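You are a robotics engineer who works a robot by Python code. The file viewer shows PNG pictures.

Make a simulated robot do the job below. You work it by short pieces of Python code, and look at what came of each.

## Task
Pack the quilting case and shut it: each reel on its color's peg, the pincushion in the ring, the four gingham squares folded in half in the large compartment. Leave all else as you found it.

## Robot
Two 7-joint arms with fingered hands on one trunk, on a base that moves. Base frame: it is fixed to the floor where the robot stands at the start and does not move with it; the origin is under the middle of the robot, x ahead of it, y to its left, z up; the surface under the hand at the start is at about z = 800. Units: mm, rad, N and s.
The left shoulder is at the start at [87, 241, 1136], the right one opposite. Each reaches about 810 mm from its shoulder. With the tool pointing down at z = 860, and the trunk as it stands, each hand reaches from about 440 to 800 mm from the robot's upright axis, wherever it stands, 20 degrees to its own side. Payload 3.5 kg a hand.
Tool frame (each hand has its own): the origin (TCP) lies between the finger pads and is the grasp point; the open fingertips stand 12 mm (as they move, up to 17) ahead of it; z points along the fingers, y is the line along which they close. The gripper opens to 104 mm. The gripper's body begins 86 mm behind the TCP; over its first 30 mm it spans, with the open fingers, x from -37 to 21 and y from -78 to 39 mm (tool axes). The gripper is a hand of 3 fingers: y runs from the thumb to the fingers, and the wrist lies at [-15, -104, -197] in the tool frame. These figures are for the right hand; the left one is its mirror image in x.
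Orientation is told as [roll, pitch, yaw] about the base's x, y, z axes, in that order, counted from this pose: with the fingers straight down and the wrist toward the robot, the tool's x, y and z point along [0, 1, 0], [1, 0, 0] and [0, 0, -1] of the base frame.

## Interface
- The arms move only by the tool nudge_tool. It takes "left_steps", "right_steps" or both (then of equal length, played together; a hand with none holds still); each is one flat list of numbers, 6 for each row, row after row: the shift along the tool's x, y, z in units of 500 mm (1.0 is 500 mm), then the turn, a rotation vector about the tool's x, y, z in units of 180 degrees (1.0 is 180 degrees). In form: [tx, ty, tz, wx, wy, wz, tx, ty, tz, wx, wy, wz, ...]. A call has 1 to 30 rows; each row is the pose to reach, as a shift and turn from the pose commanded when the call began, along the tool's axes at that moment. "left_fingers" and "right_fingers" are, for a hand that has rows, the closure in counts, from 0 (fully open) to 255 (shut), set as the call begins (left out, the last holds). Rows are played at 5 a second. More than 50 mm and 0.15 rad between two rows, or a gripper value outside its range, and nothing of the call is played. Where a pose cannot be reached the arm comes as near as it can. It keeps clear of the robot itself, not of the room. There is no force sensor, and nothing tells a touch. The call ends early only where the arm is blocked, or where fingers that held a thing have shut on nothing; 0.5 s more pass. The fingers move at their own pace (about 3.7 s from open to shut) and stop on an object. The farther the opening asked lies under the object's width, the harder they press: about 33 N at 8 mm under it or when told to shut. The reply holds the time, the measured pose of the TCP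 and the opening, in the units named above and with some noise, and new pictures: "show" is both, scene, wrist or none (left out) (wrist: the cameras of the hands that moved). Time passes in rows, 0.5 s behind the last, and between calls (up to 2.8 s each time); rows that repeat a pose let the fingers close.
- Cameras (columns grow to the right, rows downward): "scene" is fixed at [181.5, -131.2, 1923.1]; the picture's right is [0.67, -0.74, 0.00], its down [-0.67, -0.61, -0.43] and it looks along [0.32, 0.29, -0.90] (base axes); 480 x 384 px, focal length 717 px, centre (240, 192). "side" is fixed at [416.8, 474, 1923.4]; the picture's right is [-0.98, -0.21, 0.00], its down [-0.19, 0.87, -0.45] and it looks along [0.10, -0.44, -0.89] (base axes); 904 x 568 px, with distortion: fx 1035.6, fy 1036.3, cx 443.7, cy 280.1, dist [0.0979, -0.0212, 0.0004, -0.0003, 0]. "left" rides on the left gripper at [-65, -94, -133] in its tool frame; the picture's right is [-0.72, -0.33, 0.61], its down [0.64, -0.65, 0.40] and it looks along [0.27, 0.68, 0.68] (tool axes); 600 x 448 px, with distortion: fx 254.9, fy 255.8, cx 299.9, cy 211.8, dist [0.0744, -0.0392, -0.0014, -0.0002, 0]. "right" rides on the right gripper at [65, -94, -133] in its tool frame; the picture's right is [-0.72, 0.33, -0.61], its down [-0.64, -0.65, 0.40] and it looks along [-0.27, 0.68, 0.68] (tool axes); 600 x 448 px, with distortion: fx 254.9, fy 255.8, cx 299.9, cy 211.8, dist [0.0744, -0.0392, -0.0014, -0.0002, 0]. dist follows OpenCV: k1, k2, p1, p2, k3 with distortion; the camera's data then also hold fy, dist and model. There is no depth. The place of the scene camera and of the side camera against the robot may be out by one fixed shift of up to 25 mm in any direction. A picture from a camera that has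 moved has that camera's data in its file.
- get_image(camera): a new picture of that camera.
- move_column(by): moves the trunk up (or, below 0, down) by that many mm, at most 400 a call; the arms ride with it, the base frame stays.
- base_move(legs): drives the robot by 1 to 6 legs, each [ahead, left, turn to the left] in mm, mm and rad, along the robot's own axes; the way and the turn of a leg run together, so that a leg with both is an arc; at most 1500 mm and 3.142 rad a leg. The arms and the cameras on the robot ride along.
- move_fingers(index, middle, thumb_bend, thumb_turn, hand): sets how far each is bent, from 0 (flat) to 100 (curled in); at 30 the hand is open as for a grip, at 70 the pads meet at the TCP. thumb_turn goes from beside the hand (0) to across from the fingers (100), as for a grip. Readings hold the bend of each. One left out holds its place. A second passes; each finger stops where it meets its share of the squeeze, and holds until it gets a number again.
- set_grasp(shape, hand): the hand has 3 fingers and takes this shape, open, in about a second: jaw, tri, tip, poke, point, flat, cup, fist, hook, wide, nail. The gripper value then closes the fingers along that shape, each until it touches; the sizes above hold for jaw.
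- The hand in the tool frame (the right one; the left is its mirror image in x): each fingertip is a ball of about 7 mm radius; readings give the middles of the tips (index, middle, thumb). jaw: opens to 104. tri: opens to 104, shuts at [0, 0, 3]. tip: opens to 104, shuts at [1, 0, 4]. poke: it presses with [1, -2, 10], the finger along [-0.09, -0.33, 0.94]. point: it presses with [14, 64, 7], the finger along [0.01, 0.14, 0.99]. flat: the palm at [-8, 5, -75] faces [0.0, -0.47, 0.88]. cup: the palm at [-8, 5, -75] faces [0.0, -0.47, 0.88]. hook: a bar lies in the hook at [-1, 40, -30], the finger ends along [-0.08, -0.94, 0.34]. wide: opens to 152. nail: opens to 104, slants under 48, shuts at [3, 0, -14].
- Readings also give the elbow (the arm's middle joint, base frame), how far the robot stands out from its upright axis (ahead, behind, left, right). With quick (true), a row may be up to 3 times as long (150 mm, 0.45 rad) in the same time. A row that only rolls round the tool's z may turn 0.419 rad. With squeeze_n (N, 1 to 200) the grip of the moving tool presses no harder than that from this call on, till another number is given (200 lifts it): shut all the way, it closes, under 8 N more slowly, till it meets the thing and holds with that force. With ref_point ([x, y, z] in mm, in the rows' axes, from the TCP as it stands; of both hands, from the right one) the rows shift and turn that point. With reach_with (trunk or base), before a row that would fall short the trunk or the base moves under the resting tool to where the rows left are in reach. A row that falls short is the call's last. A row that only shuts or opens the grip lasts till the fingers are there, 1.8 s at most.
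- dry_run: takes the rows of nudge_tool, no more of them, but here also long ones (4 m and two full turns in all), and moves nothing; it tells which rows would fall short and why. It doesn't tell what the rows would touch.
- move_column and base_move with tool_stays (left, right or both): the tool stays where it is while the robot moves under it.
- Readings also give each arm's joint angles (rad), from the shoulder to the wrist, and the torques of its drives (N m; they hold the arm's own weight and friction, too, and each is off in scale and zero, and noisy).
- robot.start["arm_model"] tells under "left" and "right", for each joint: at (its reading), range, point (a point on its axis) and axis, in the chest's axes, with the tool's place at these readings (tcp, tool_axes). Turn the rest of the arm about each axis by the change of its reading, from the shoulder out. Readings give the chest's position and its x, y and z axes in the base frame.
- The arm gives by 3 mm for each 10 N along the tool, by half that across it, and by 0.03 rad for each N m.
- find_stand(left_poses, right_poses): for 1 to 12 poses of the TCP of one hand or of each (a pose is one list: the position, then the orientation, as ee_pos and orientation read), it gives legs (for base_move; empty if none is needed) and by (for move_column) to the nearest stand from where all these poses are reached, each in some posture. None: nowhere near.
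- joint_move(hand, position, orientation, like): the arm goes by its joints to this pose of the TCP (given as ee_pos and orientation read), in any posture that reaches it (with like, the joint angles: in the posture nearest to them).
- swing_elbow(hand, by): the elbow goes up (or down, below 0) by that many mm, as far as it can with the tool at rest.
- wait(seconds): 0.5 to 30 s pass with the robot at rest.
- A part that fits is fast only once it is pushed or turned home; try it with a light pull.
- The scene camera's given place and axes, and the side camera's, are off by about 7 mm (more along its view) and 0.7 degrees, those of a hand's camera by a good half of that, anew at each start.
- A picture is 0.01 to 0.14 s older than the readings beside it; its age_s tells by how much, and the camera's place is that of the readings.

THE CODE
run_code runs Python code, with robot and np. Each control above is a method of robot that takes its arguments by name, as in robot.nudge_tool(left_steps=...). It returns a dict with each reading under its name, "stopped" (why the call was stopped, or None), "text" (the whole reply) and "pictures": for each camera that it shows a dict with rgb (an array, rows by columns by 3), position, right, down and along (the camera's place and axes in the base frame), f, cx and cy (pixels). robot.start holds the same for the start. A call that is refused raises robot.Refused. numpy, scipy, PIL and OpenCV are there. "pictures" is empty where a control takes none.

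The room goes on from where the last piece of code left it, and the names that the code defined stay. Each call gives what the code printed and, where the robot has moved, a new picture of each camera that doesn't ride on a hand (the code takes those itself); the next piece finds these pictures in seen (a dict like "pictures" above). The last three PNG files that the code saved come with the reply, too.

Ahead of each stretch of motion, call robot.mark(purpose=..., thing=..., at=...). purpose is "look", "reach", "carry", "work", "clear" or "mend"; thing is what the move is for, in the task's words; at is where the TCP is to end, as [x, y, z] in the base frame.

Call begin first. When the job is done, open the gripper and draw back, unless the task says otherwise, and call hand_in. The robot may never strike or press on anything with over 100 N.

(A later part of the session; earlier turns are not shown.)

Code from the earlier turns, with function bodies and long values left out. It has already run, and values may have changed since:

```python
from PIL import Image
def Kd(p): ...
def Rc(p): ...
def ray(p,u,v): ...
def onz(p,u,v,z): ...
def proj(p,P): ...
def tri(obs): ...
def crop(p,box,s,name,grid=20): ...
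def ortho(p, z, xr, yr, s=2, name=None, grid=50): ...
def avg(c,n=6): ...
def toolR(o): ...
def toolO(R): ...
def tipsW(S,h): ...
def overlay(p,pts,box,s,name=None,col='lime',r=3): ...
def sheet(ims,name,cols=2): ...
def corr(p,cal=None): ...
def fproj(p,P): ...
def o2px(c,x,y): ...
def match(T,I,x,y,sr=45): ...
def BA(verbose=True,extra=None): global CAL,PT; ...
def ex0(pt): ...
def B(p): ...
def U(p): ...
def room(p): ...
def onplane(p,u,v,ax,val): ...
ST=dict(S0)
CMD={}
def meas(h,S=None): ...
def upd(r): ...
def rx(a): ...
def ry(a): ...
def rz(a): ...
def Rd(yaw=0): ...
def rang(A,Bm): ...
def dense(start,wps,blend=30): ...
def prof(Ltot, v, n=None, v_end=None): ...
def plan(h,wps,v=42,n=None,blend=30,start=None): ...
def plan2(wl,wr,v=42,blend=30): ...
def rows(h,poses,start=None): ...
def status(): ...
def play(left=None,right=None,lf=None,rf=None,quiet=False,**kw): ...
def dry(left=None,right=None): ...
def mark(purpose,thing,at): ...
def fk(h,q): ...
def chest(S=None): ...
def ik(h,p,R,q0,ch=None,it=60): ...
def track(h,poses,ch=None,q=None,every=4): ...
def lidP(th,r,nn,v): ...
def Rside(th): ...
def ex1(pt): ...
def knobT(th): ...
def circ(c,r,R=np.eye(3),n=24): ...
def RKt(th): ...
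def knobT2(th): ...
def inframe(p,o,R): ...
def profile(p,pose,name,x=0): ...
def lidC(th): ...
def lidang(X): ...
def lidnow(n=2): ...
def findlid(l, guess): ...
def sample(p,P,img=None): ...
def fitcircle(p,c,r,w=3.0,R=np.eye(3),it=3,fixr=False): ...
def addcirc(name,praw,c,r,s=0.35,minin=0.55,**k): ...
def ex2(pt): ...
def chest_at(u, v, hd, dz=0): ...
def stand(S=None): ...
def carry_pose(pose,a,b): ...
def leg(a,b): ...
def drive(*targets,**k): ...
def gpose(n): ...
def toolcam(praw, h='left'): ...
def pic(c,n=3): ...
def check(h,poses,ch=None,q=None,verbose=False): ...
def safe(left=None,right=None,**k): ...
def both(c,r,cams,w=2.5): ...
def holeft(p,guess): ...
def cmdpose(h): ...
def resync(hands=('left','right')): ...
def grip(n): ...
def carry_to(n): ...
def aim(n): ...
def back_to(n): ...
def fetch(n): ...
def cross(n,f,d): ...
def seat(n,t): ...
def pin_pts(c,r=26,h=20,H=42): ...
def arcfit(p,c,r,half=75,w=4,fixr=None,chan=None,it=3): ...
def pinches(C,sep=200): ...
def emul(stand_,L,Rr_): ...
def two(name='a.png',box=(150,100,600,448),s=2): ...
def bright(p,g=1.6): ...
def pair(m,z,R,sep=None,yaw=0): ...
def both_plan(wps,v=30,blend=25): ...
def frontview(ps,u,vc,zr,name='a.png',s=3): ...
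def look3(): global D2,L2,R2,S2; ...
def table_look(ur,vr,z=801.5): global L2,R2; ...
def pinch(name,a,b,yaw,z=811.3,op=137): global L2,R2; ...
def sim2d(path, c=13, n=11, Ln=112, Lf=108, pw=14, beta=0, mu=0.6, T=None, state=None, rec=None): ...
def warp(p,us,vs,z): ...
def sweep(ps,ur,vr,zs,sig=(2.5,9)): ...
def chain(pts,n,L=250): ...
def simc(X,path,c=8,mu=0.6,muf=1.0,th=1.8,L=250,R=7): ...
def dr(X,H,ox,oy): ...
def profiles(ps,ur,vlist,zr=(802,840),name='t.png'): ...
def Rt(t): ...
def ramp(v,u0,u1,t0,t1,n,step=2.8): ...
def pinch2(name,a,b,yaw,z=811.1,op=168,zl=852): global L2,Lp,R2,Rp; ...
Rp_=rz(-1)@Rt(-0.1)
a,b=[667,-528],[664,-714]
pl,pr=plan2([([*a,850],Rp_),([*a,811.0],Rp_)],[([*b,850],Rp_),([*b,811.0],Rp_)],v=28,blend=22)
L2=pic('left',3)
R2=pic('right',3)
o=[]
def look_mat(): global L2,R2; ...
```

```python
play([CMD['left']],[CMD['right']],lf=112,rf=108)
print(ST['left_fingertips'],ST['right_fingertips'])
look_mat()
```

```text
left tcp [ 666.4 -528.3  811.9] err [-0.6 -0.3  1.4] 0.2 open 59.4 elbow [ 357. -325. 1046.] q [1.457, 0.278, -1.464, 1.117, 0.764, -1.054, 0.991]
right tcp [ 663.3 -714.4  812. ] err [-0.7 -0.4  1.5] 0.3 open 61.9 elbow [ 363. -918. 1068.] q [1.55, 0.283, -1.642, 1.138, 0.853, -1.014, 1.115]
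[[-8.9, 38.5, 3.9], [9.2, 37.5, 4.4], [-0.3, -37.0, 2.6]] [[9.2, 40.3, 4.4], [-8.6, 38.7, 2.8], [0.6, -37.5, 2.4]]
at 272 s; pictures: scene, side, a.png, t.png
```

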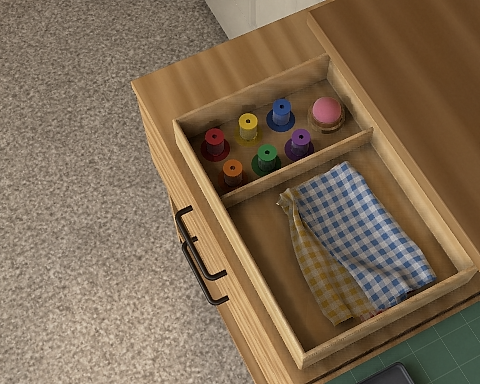

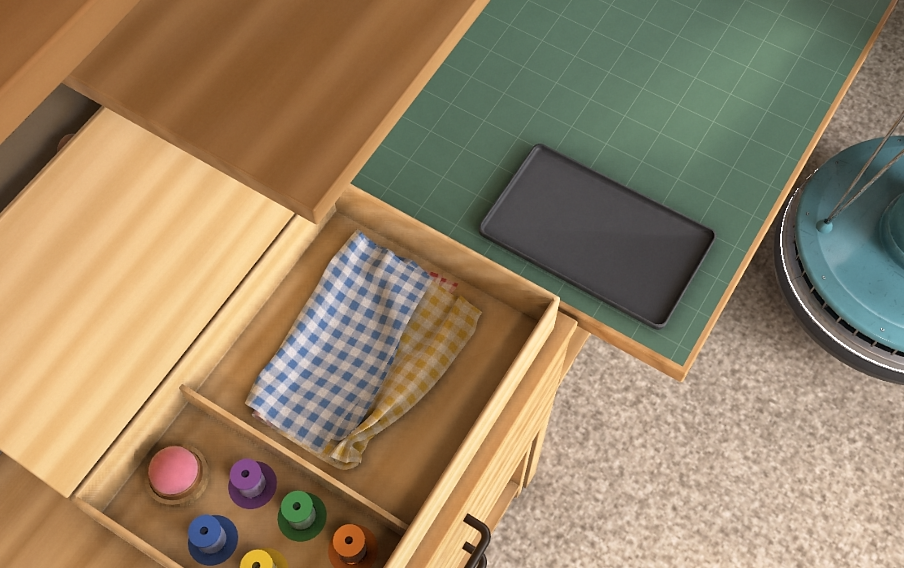

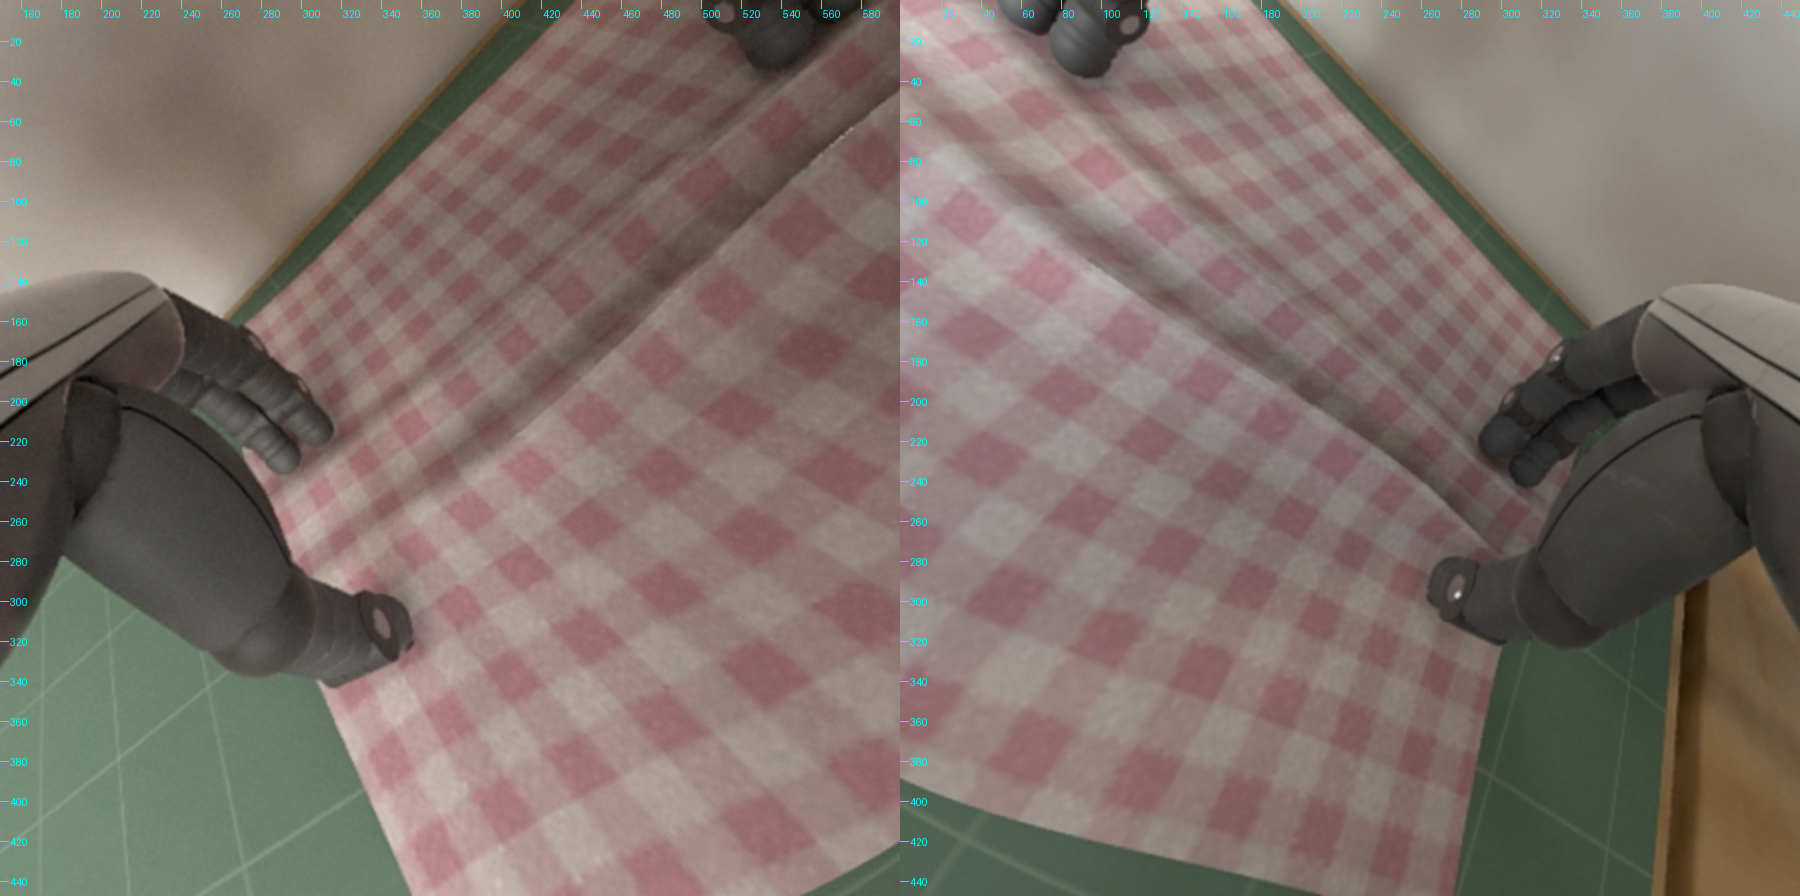

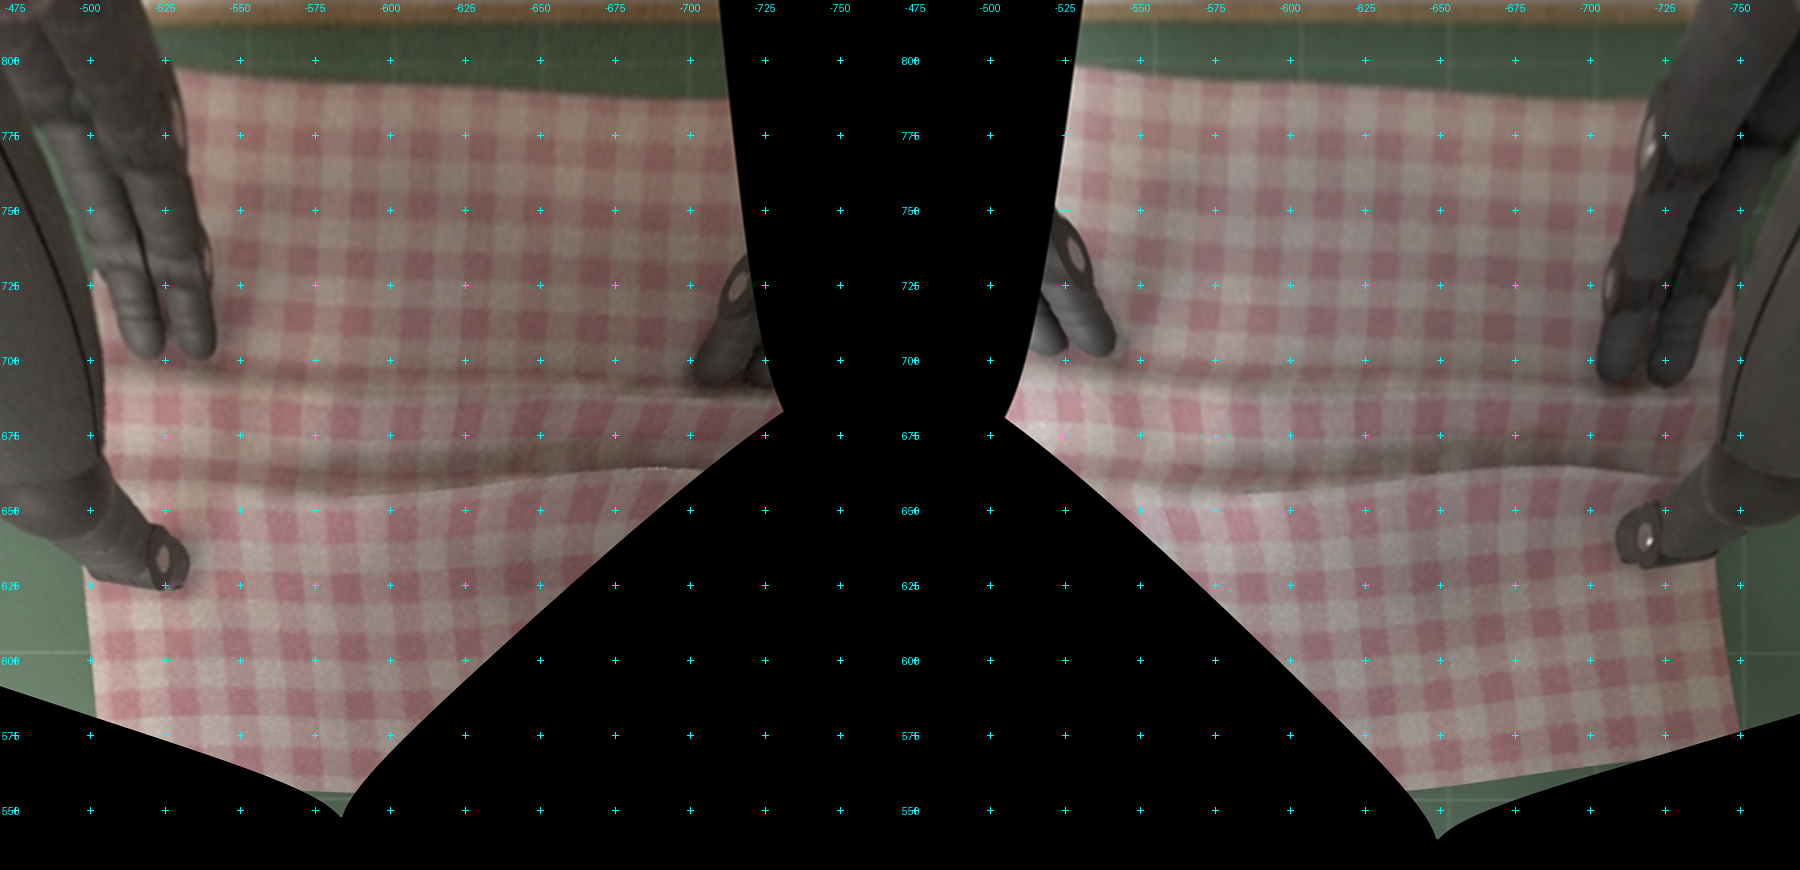

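```python
a2,b2=[686.5,-528],[684.5,-714]
mark('reach','pink gingham square',[*a2,811])
def hop(p0,p1):
    zs=[819,826,829,830,830,828,824,819,814,811];fs=[0,.08,.28,.52,.76,.93,1,1,1,1]
    return [(np.array([*(np.array(p0)*(1-f)+np.array(p1)*f),z]),Rp_) for z,f in zip(zs,fs)]
safe(hop(a,a2),hop(b,b2),lf=175,rf=202)
print(ST['left_fingertips'],ST['right_fingertips'])
look_mat()
```

```text
STOPPED stopped in row 5 (right hand): the held thing left the tool; the commanded pose is now the measured one
time: 273.8
left_ee_pos: [459.1, -727.6, 830.3]
left_orientation: [0.002, 0.004, -0.363]
left_opening: 32.4
left_shape: tri
left_bend: [58.0, 58.0, 58.0, 100.0]
left_fingertips: [[-9.6, 22.0, 4.3], [9.5, 23.6, 3.6], [-0.4, -23.4, 3.2]]
left_joint angles: [1.491, 0.25, -1.438, 1.052, 0.806, -1.065, 0.929]
left_joint torques: [16.32, 0.21, 5.12, 1.06, -0.36, 0.54, 0.08]
left_elbow: [227.0, -436.0, 1056.0]
right_ee_pos: [393.0, -902.3, 830.3]
right_orientation: [-0.002, 0.002, -0.361]
right_opening: 23.8
right_shape: tri
right_bend: [62.0, 62.0, 62.0, 100.0]
right_fingertips: [[7.7, 17.9, 3.5], [-9.7, 18.7, 3.2], [-0.8, -17.4, 2.7]]
right_joint angles: [1.576, 0.26, -1.613, 1.075, 0.899, -1.021, 1.047]
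right_joint torques: [16.06, -0.16, 4.28, 0.83, -0.48, 0.33, -0.05]
right_elbow: [34.0, -981.0, 1076.0]
left joints allow a turn about the tool's z of: [0.873, -0.873]
right joints allow a turn about the tool's z of: [0.873, -1.047]
trunk travel left (down, up): [-231.0, 524.0]
robot x, y, heading: [-223.4, -577.2, -0.345]
stands out: [760.0, 240.0, 360.0, 360.0]
chest position: [-161.6, -602.1, 1136.6]
chest axes: [[0.9234, -0.3335, -0.1898], [0.3397, 0.9405, 0.0001], [0.1785, -0.0646, 0.9818]]
stopped in row 5 (right hand): the held thing left the tool; the commanded pose is now the measured one
left tcp [ 679.3 -527.9  830.3] err [-7.2  0.1 19.3] 0.2 open 32.4 elbow [ 362. -333. 1056.] q [1.491, 0.25, -1.438, 1.052, 0.806, -1.065, 0.929]
right tcp [ 676.7 -714.7  830.3] err [-7.8 -0.7 19.3] 0.2 open 23.8 elbow [ 366. -911. 1076.] q [1.576, 0.26, -1.613, 1.075, 0.899, -1.021, 1.047]
Traceback (most recent call last):
  File "code112", line 7, in <module>
    safe(hop(a,a2),hop(b,b2),lf=175,rf=202)
    ~~~~^^^^^^^^^^^^^^^^^^^^^^^^^^^^^^^^^^^
  File "code28", line 17, in safe
    return play(left,right,**k)
  File "code7", line 66, in play
    print('STOPPED',r['stopped']); print(r['text']); status(); raise RuntimeError('move ended short')
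                                                               ^^^^^^^^^^^^^^^^^^^^^^^^^^^^^^^^^^^^^^
RuntimeError: move ended short
at 274 s; pictures: scene, side
```

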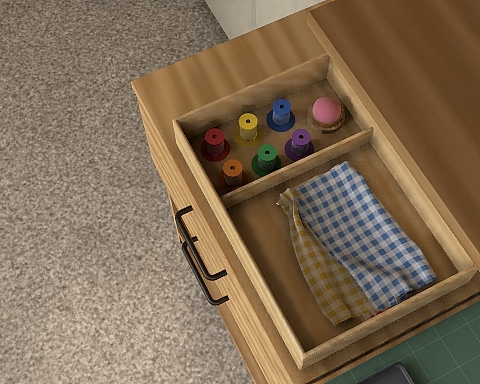

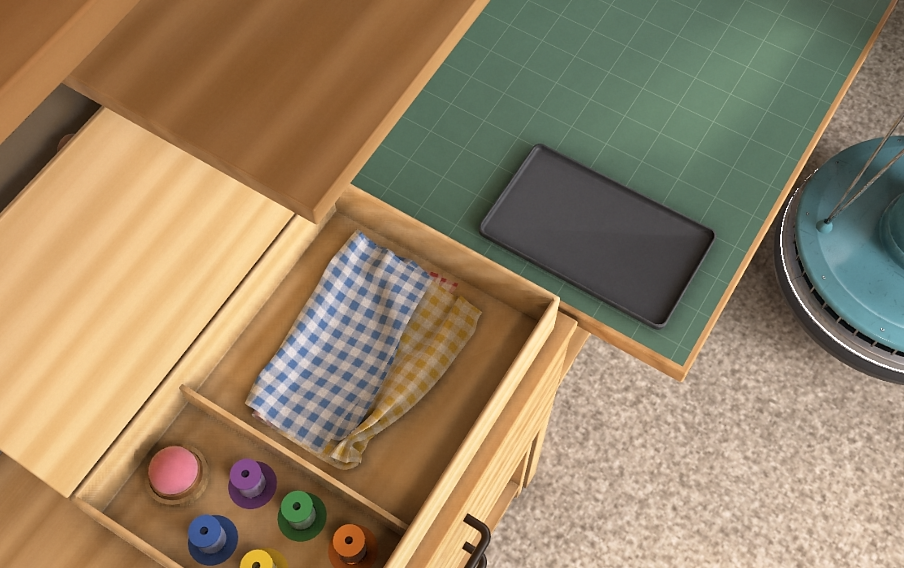

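```python
resync();status()
look_mat()
profiles([room(L2),room(R2)],(620,750),(-545,-575,-620,-660,-690,-700),zr=(796,830),name='b.png')
```

```text
left tcp [ 679.3 -527.9  830.3] err [ 0.1  0.2 -1. ] 0.1 open 32.4 elbow [ 362. -333. 1056.] q [1.491, 0.25, -1.438, 1.052, 0.806, -1.065, 0.929]
right tcp [ 676.7 -714.7  830.3] err [ 0.1 -0.6  0.1] 0.0 open 23.8 elbow [ 366. -911. 1076.] q [1.576, 0.26, -1.613, 1.075, 0.899, -1.021, 1.047]
at 274 s; pictures: scene, side, a.png, t.png, b.png
```

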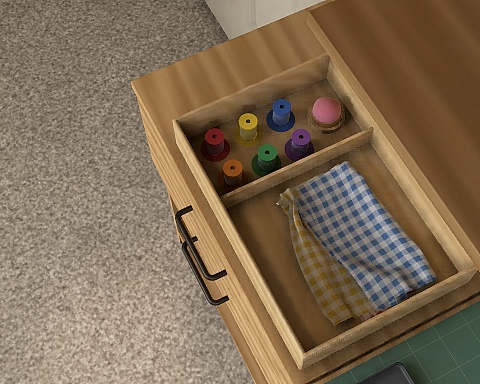

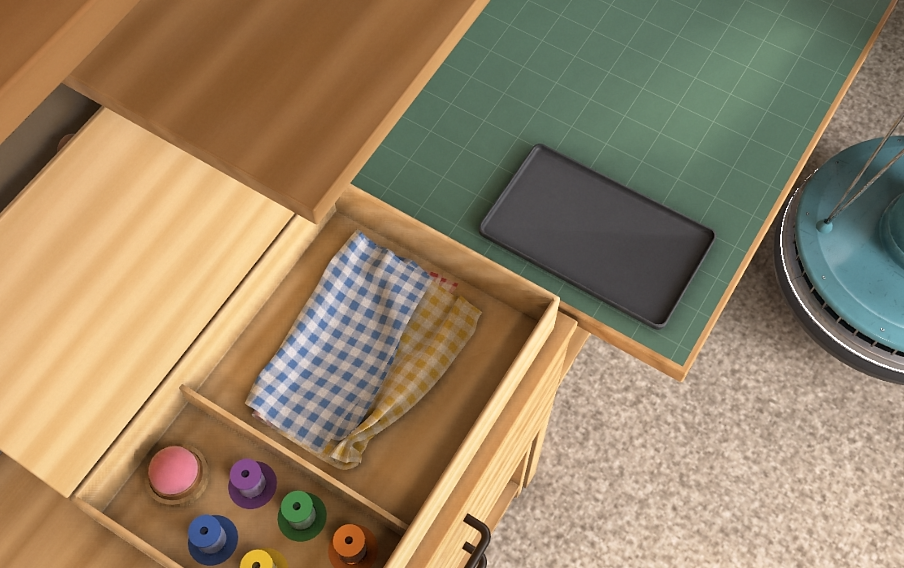

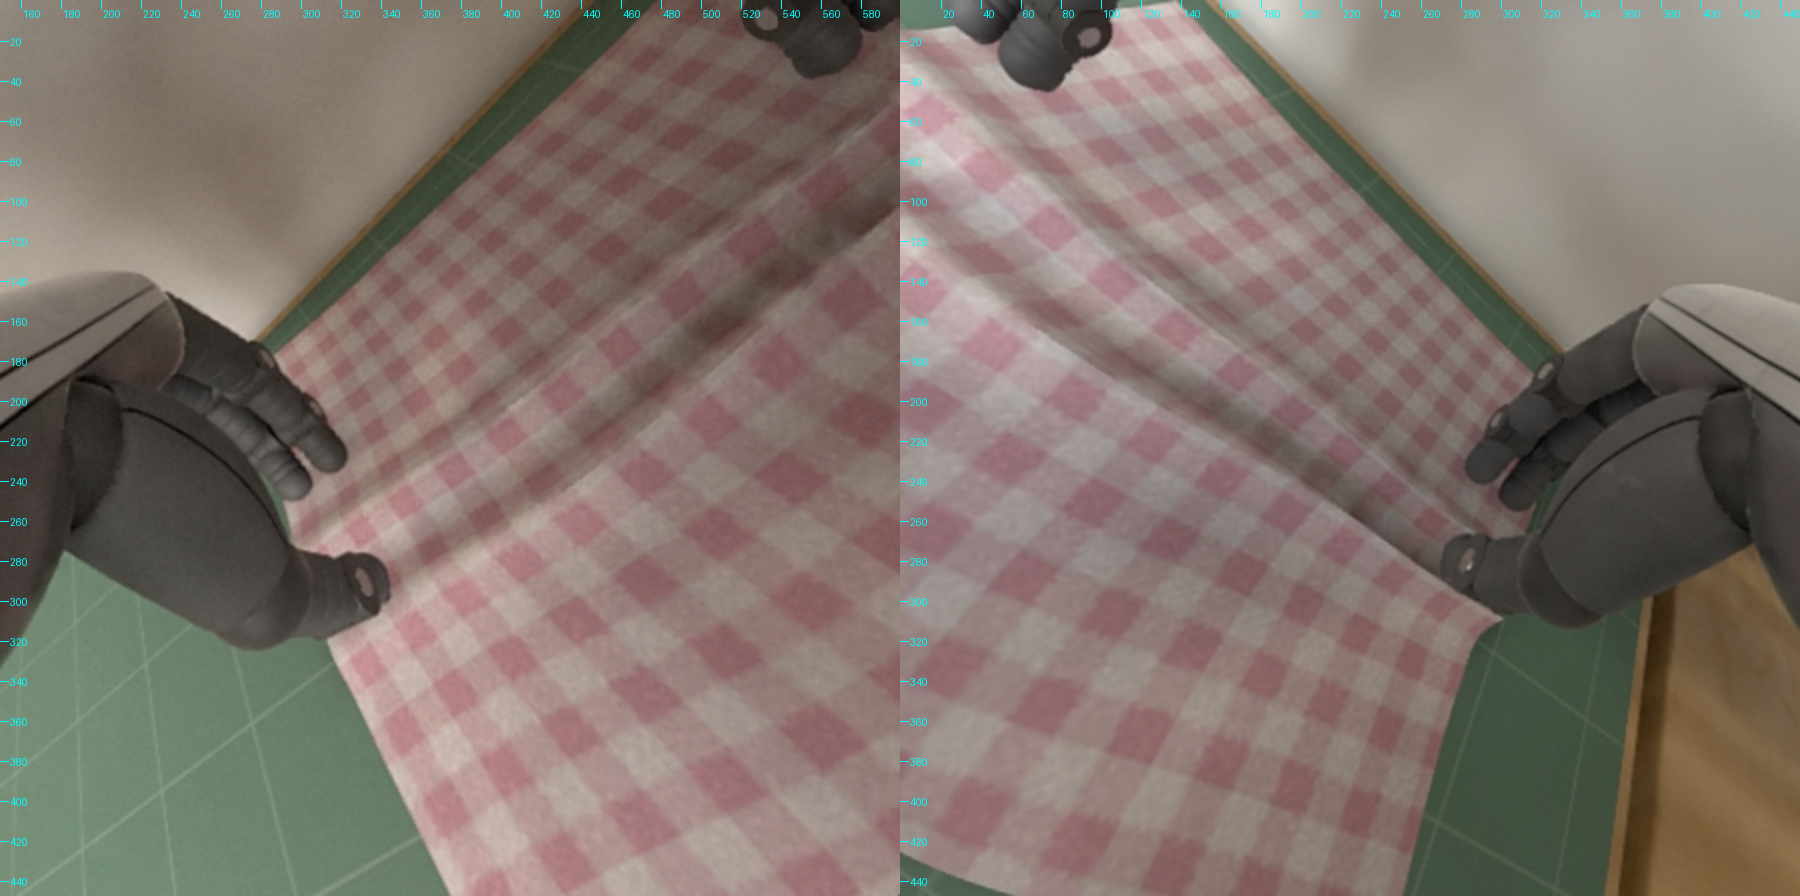

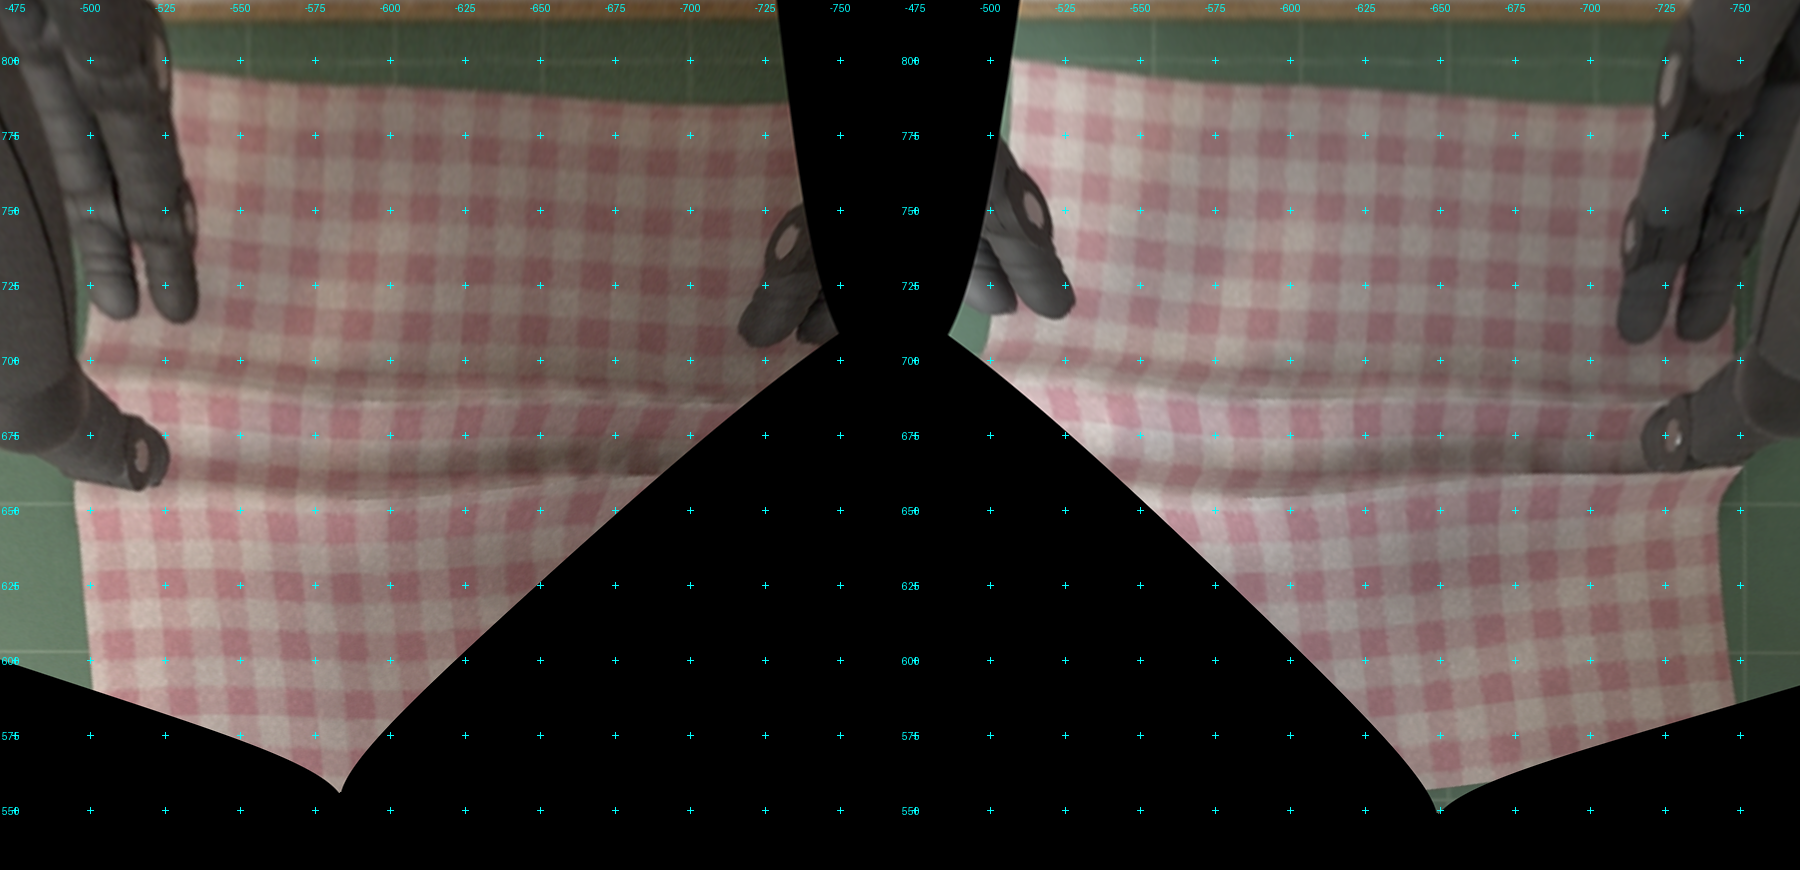

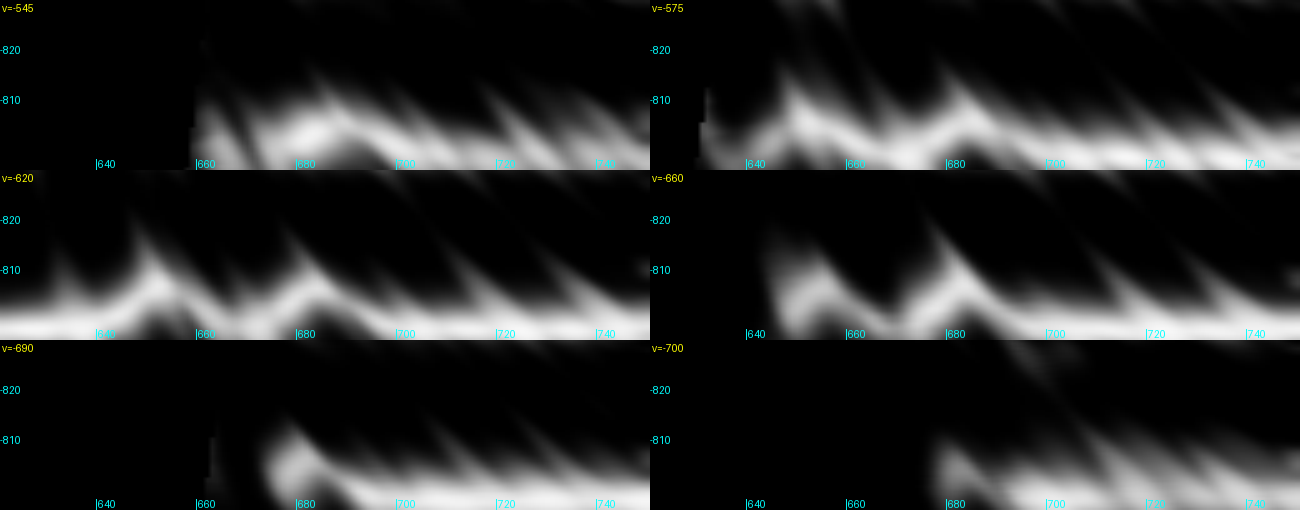

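```python
a2,b2=[686.5,-528],[684.3,-714]
mark('reach','pink gingham square',[*a2,810.5])
pl,pr=plan2([([*a2,822],Rp_),([*a2,810.5],Rp_)],[([*b2,822],Rp_),([*b2,810.5],Rp_)],v=9,blend=5)
safe(pl,pr)
print(ST['left_fingertips'],ST['right_fingertips'])
mark('work','pink gingham square',[*a2,810.5])
play([CMD['left']],[CMD['right']],lf=255,rf=255,squeeze_n=12)
print(ST['left_fingertips'],ST['right_fingertips'])
look_mat()
```

```text
left tcp [ 686.9 -527.9  811.9] err [0.4 0.1 1.4] 0.2 open 33.5 elbow [ 361. -346. 1048.] q [1.461, 0.209, -1.436, 0.956, 0.796, -1.004, 0.897]
right tcp [ 684.6 -714.8  812.5] err [ 0.3 -0.8  2. ] 0.3 open 22.3 elbow [ 366. -898. 1066.] q [1.541, 0.218, -1.611, 0.977, 0.89, -0.967, 1.012]
[[-9.2, 23.1, 4.3], [9.5, 23.6, 3.6], [-0.4, -24.6, 3.1]] [[8.6, 17.2, 3.8], [-9.6, 18.0, 5.0], [0.1, -19.0, 2.8]]
left tcp [ 686.6 -527.   812.9] err [0.1 1.  2.4] 0.3 open 0.0 elbow [ 361. -345. 1048.] q [1.463, 0.211, -1.436, 0.958, 0.796, -1.007, 0.895]
right tcp [ 683.9 -714.3  813.2] err [-0.4 -0.3  2.7] 0.3 open 0.0 elbow [ 366. -899. 1066.] q [1.543, 0.218, -1.609, 0.979, 0.894, -0.97, 1.011]
[[-9.8, 4.0, 4.9], [6.6, 3.9, 4.4], [0.3, -8.6, 4.8]] [[10.4, -0.4, 1.9], [-7.0, 3.2, 4.8], [0.0, -11.2, 4.6]]
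at 278 s; pictures: scene, side, a.png, t.png
```

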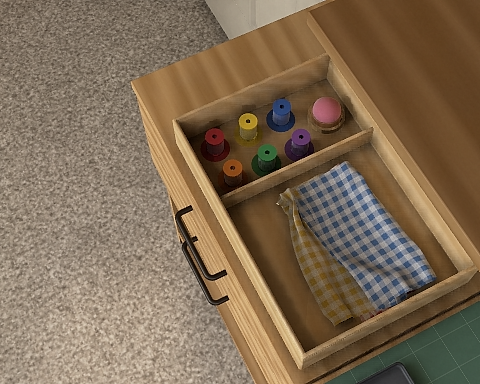

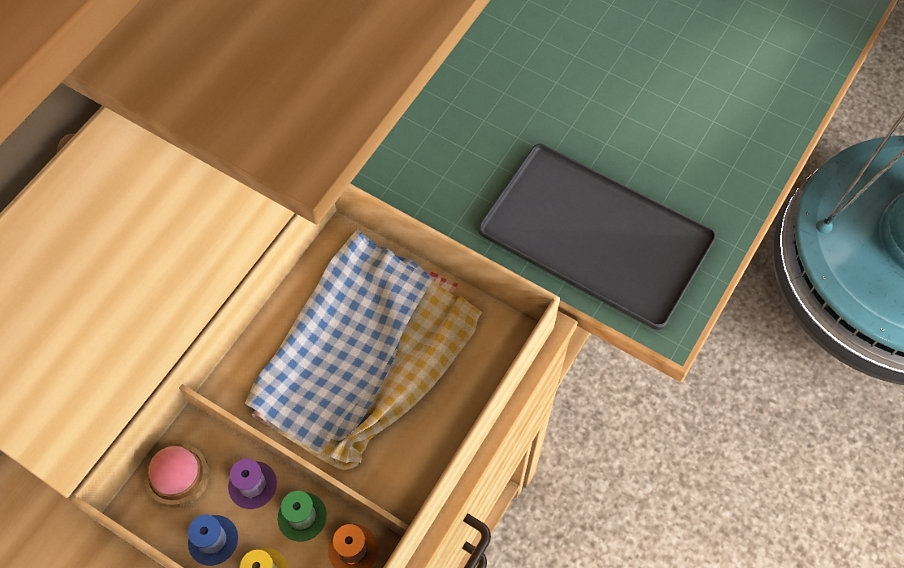

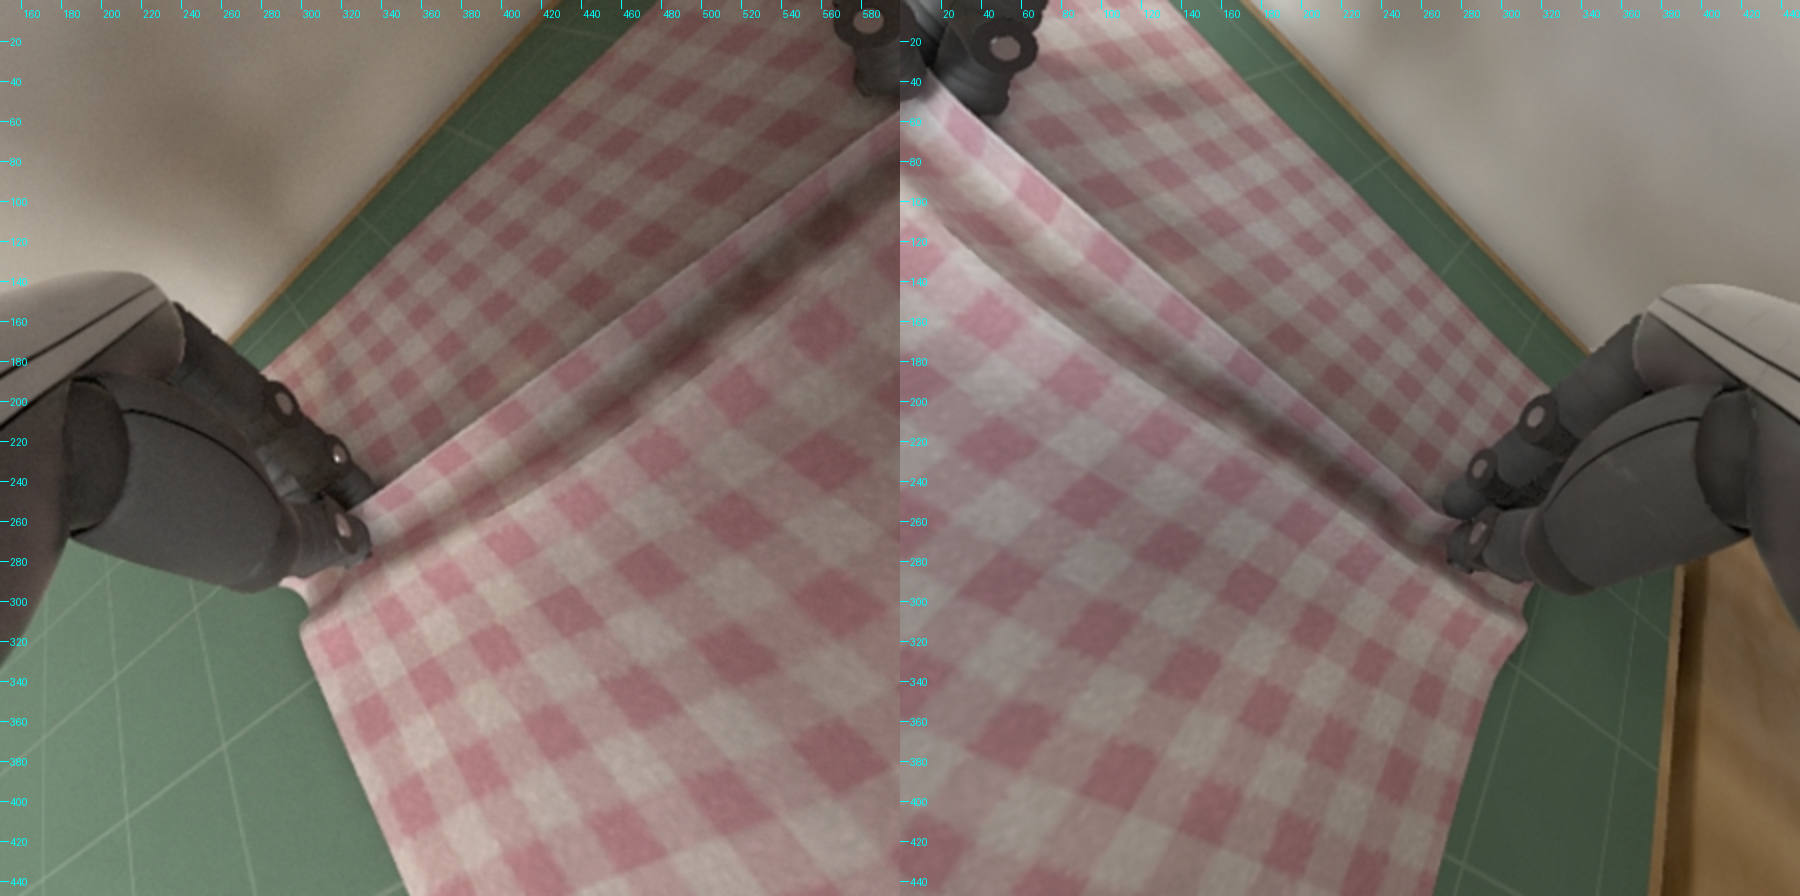

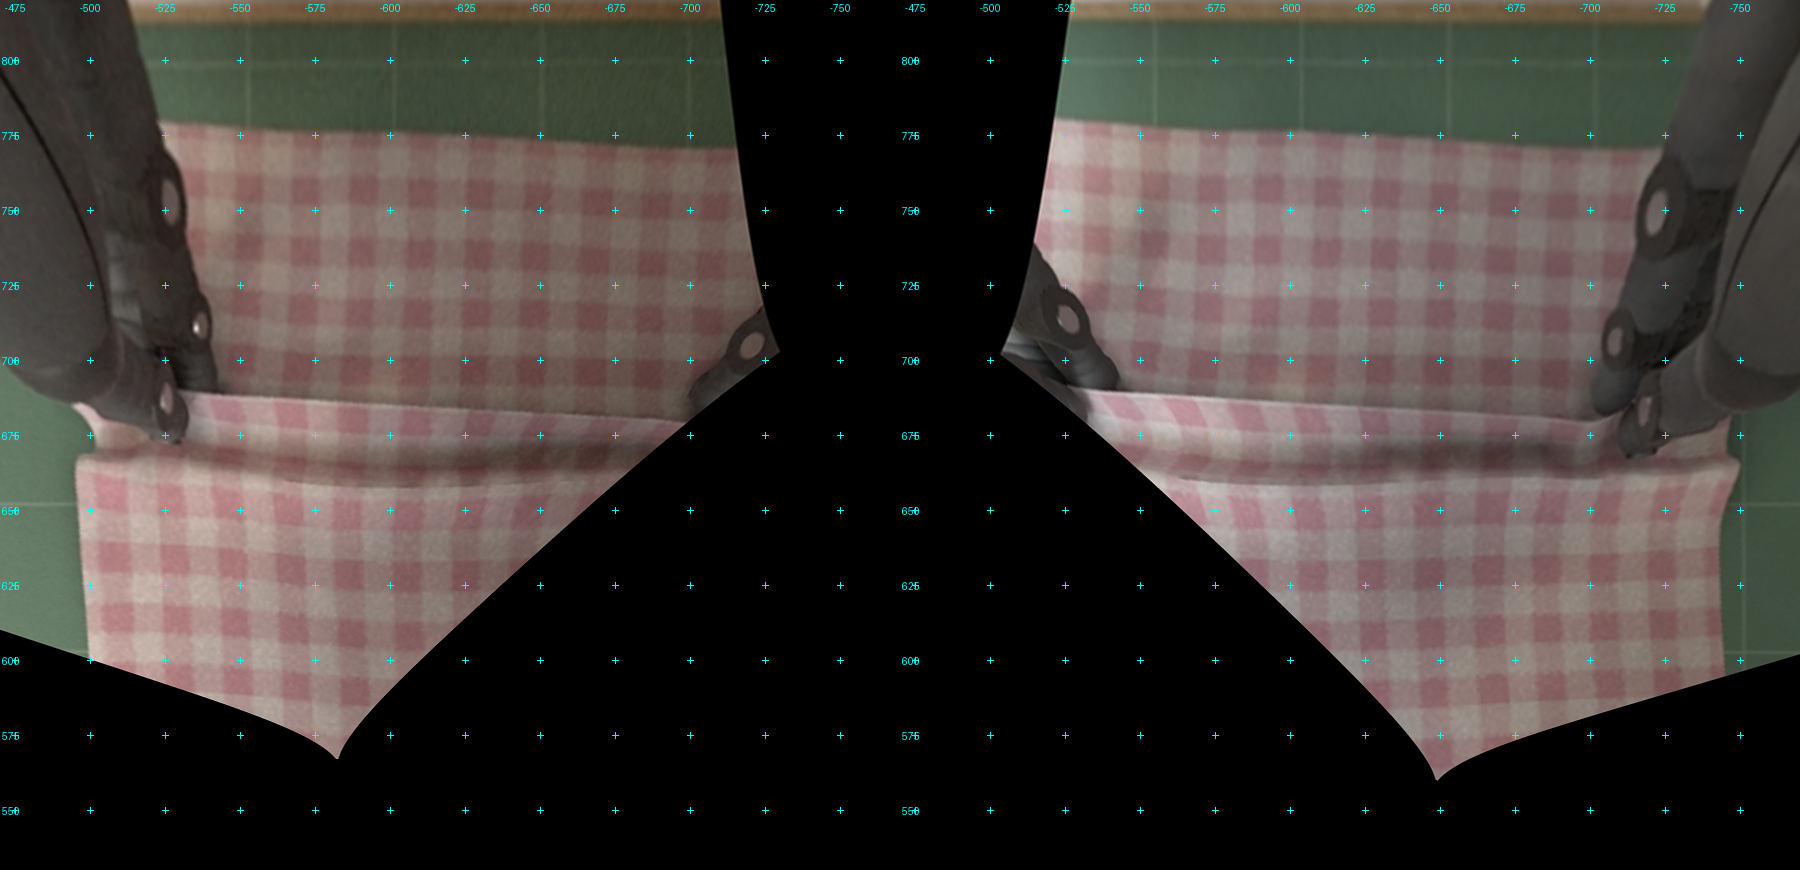

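```python
SEP=184.5
mark('work','pink gingham square',[680,-529,857])
pl,pr=both_plan([pair([680,-621],857,rz(-0.7)@Rt(1),SEP,-0.7)],v=14)
safe(pl,pr)
print(ST['left_fingertips'],ST['right_fingertips'])
L2=pic('left',4);R2=pic('right',4)
sheet([overlay(bright(room(L2),1.3),[],(150,0,600,448),2),overlay(bright(room(R2),1.3),[],(0,0,450,448),2)],'a.png')
sheet([overlay(bright(room(L2),1.6),[],(280,210,380,310),6),overlay(bright(room(R2),1.6),[],(225,210,325,310),6),overlay(bright(room(R2),1.6),[],(0,0,100,100),6),overlay(bright(room(L2),1.6),[],(500,0,600,100),6)],'t.png',2)
```

```text
left tcp [ 681.5 -528.5  856.4] err [ 0.4  0.3 -0.6] 0.4 open 0.0 elbow [ 363. -328. 1064.] q [1.515, 0.269, -1.401, 1.101, 0.801, -1.108, 0.927]
right tcp [ 678.6 -714.2  857.3] err [-0.3 -0.9  0.3] 0.2 open 0.0 elbow [ 367. -917. 1086.] q [1.604, 0.279, -1.578, 1.127, 0.885, -1.068, 1.047]
[[-9.8, 4.0, 4.9], [6.6, 3.9, 4.4], [-0.6, -9.4, 4.1]] [[10.4, -0.4, 1.9], [-7.0, 3.2, 4.8], [-1.6, -10.4, 3.9]]
at 283 s; pictures: scene, side, a.png, t.png
```

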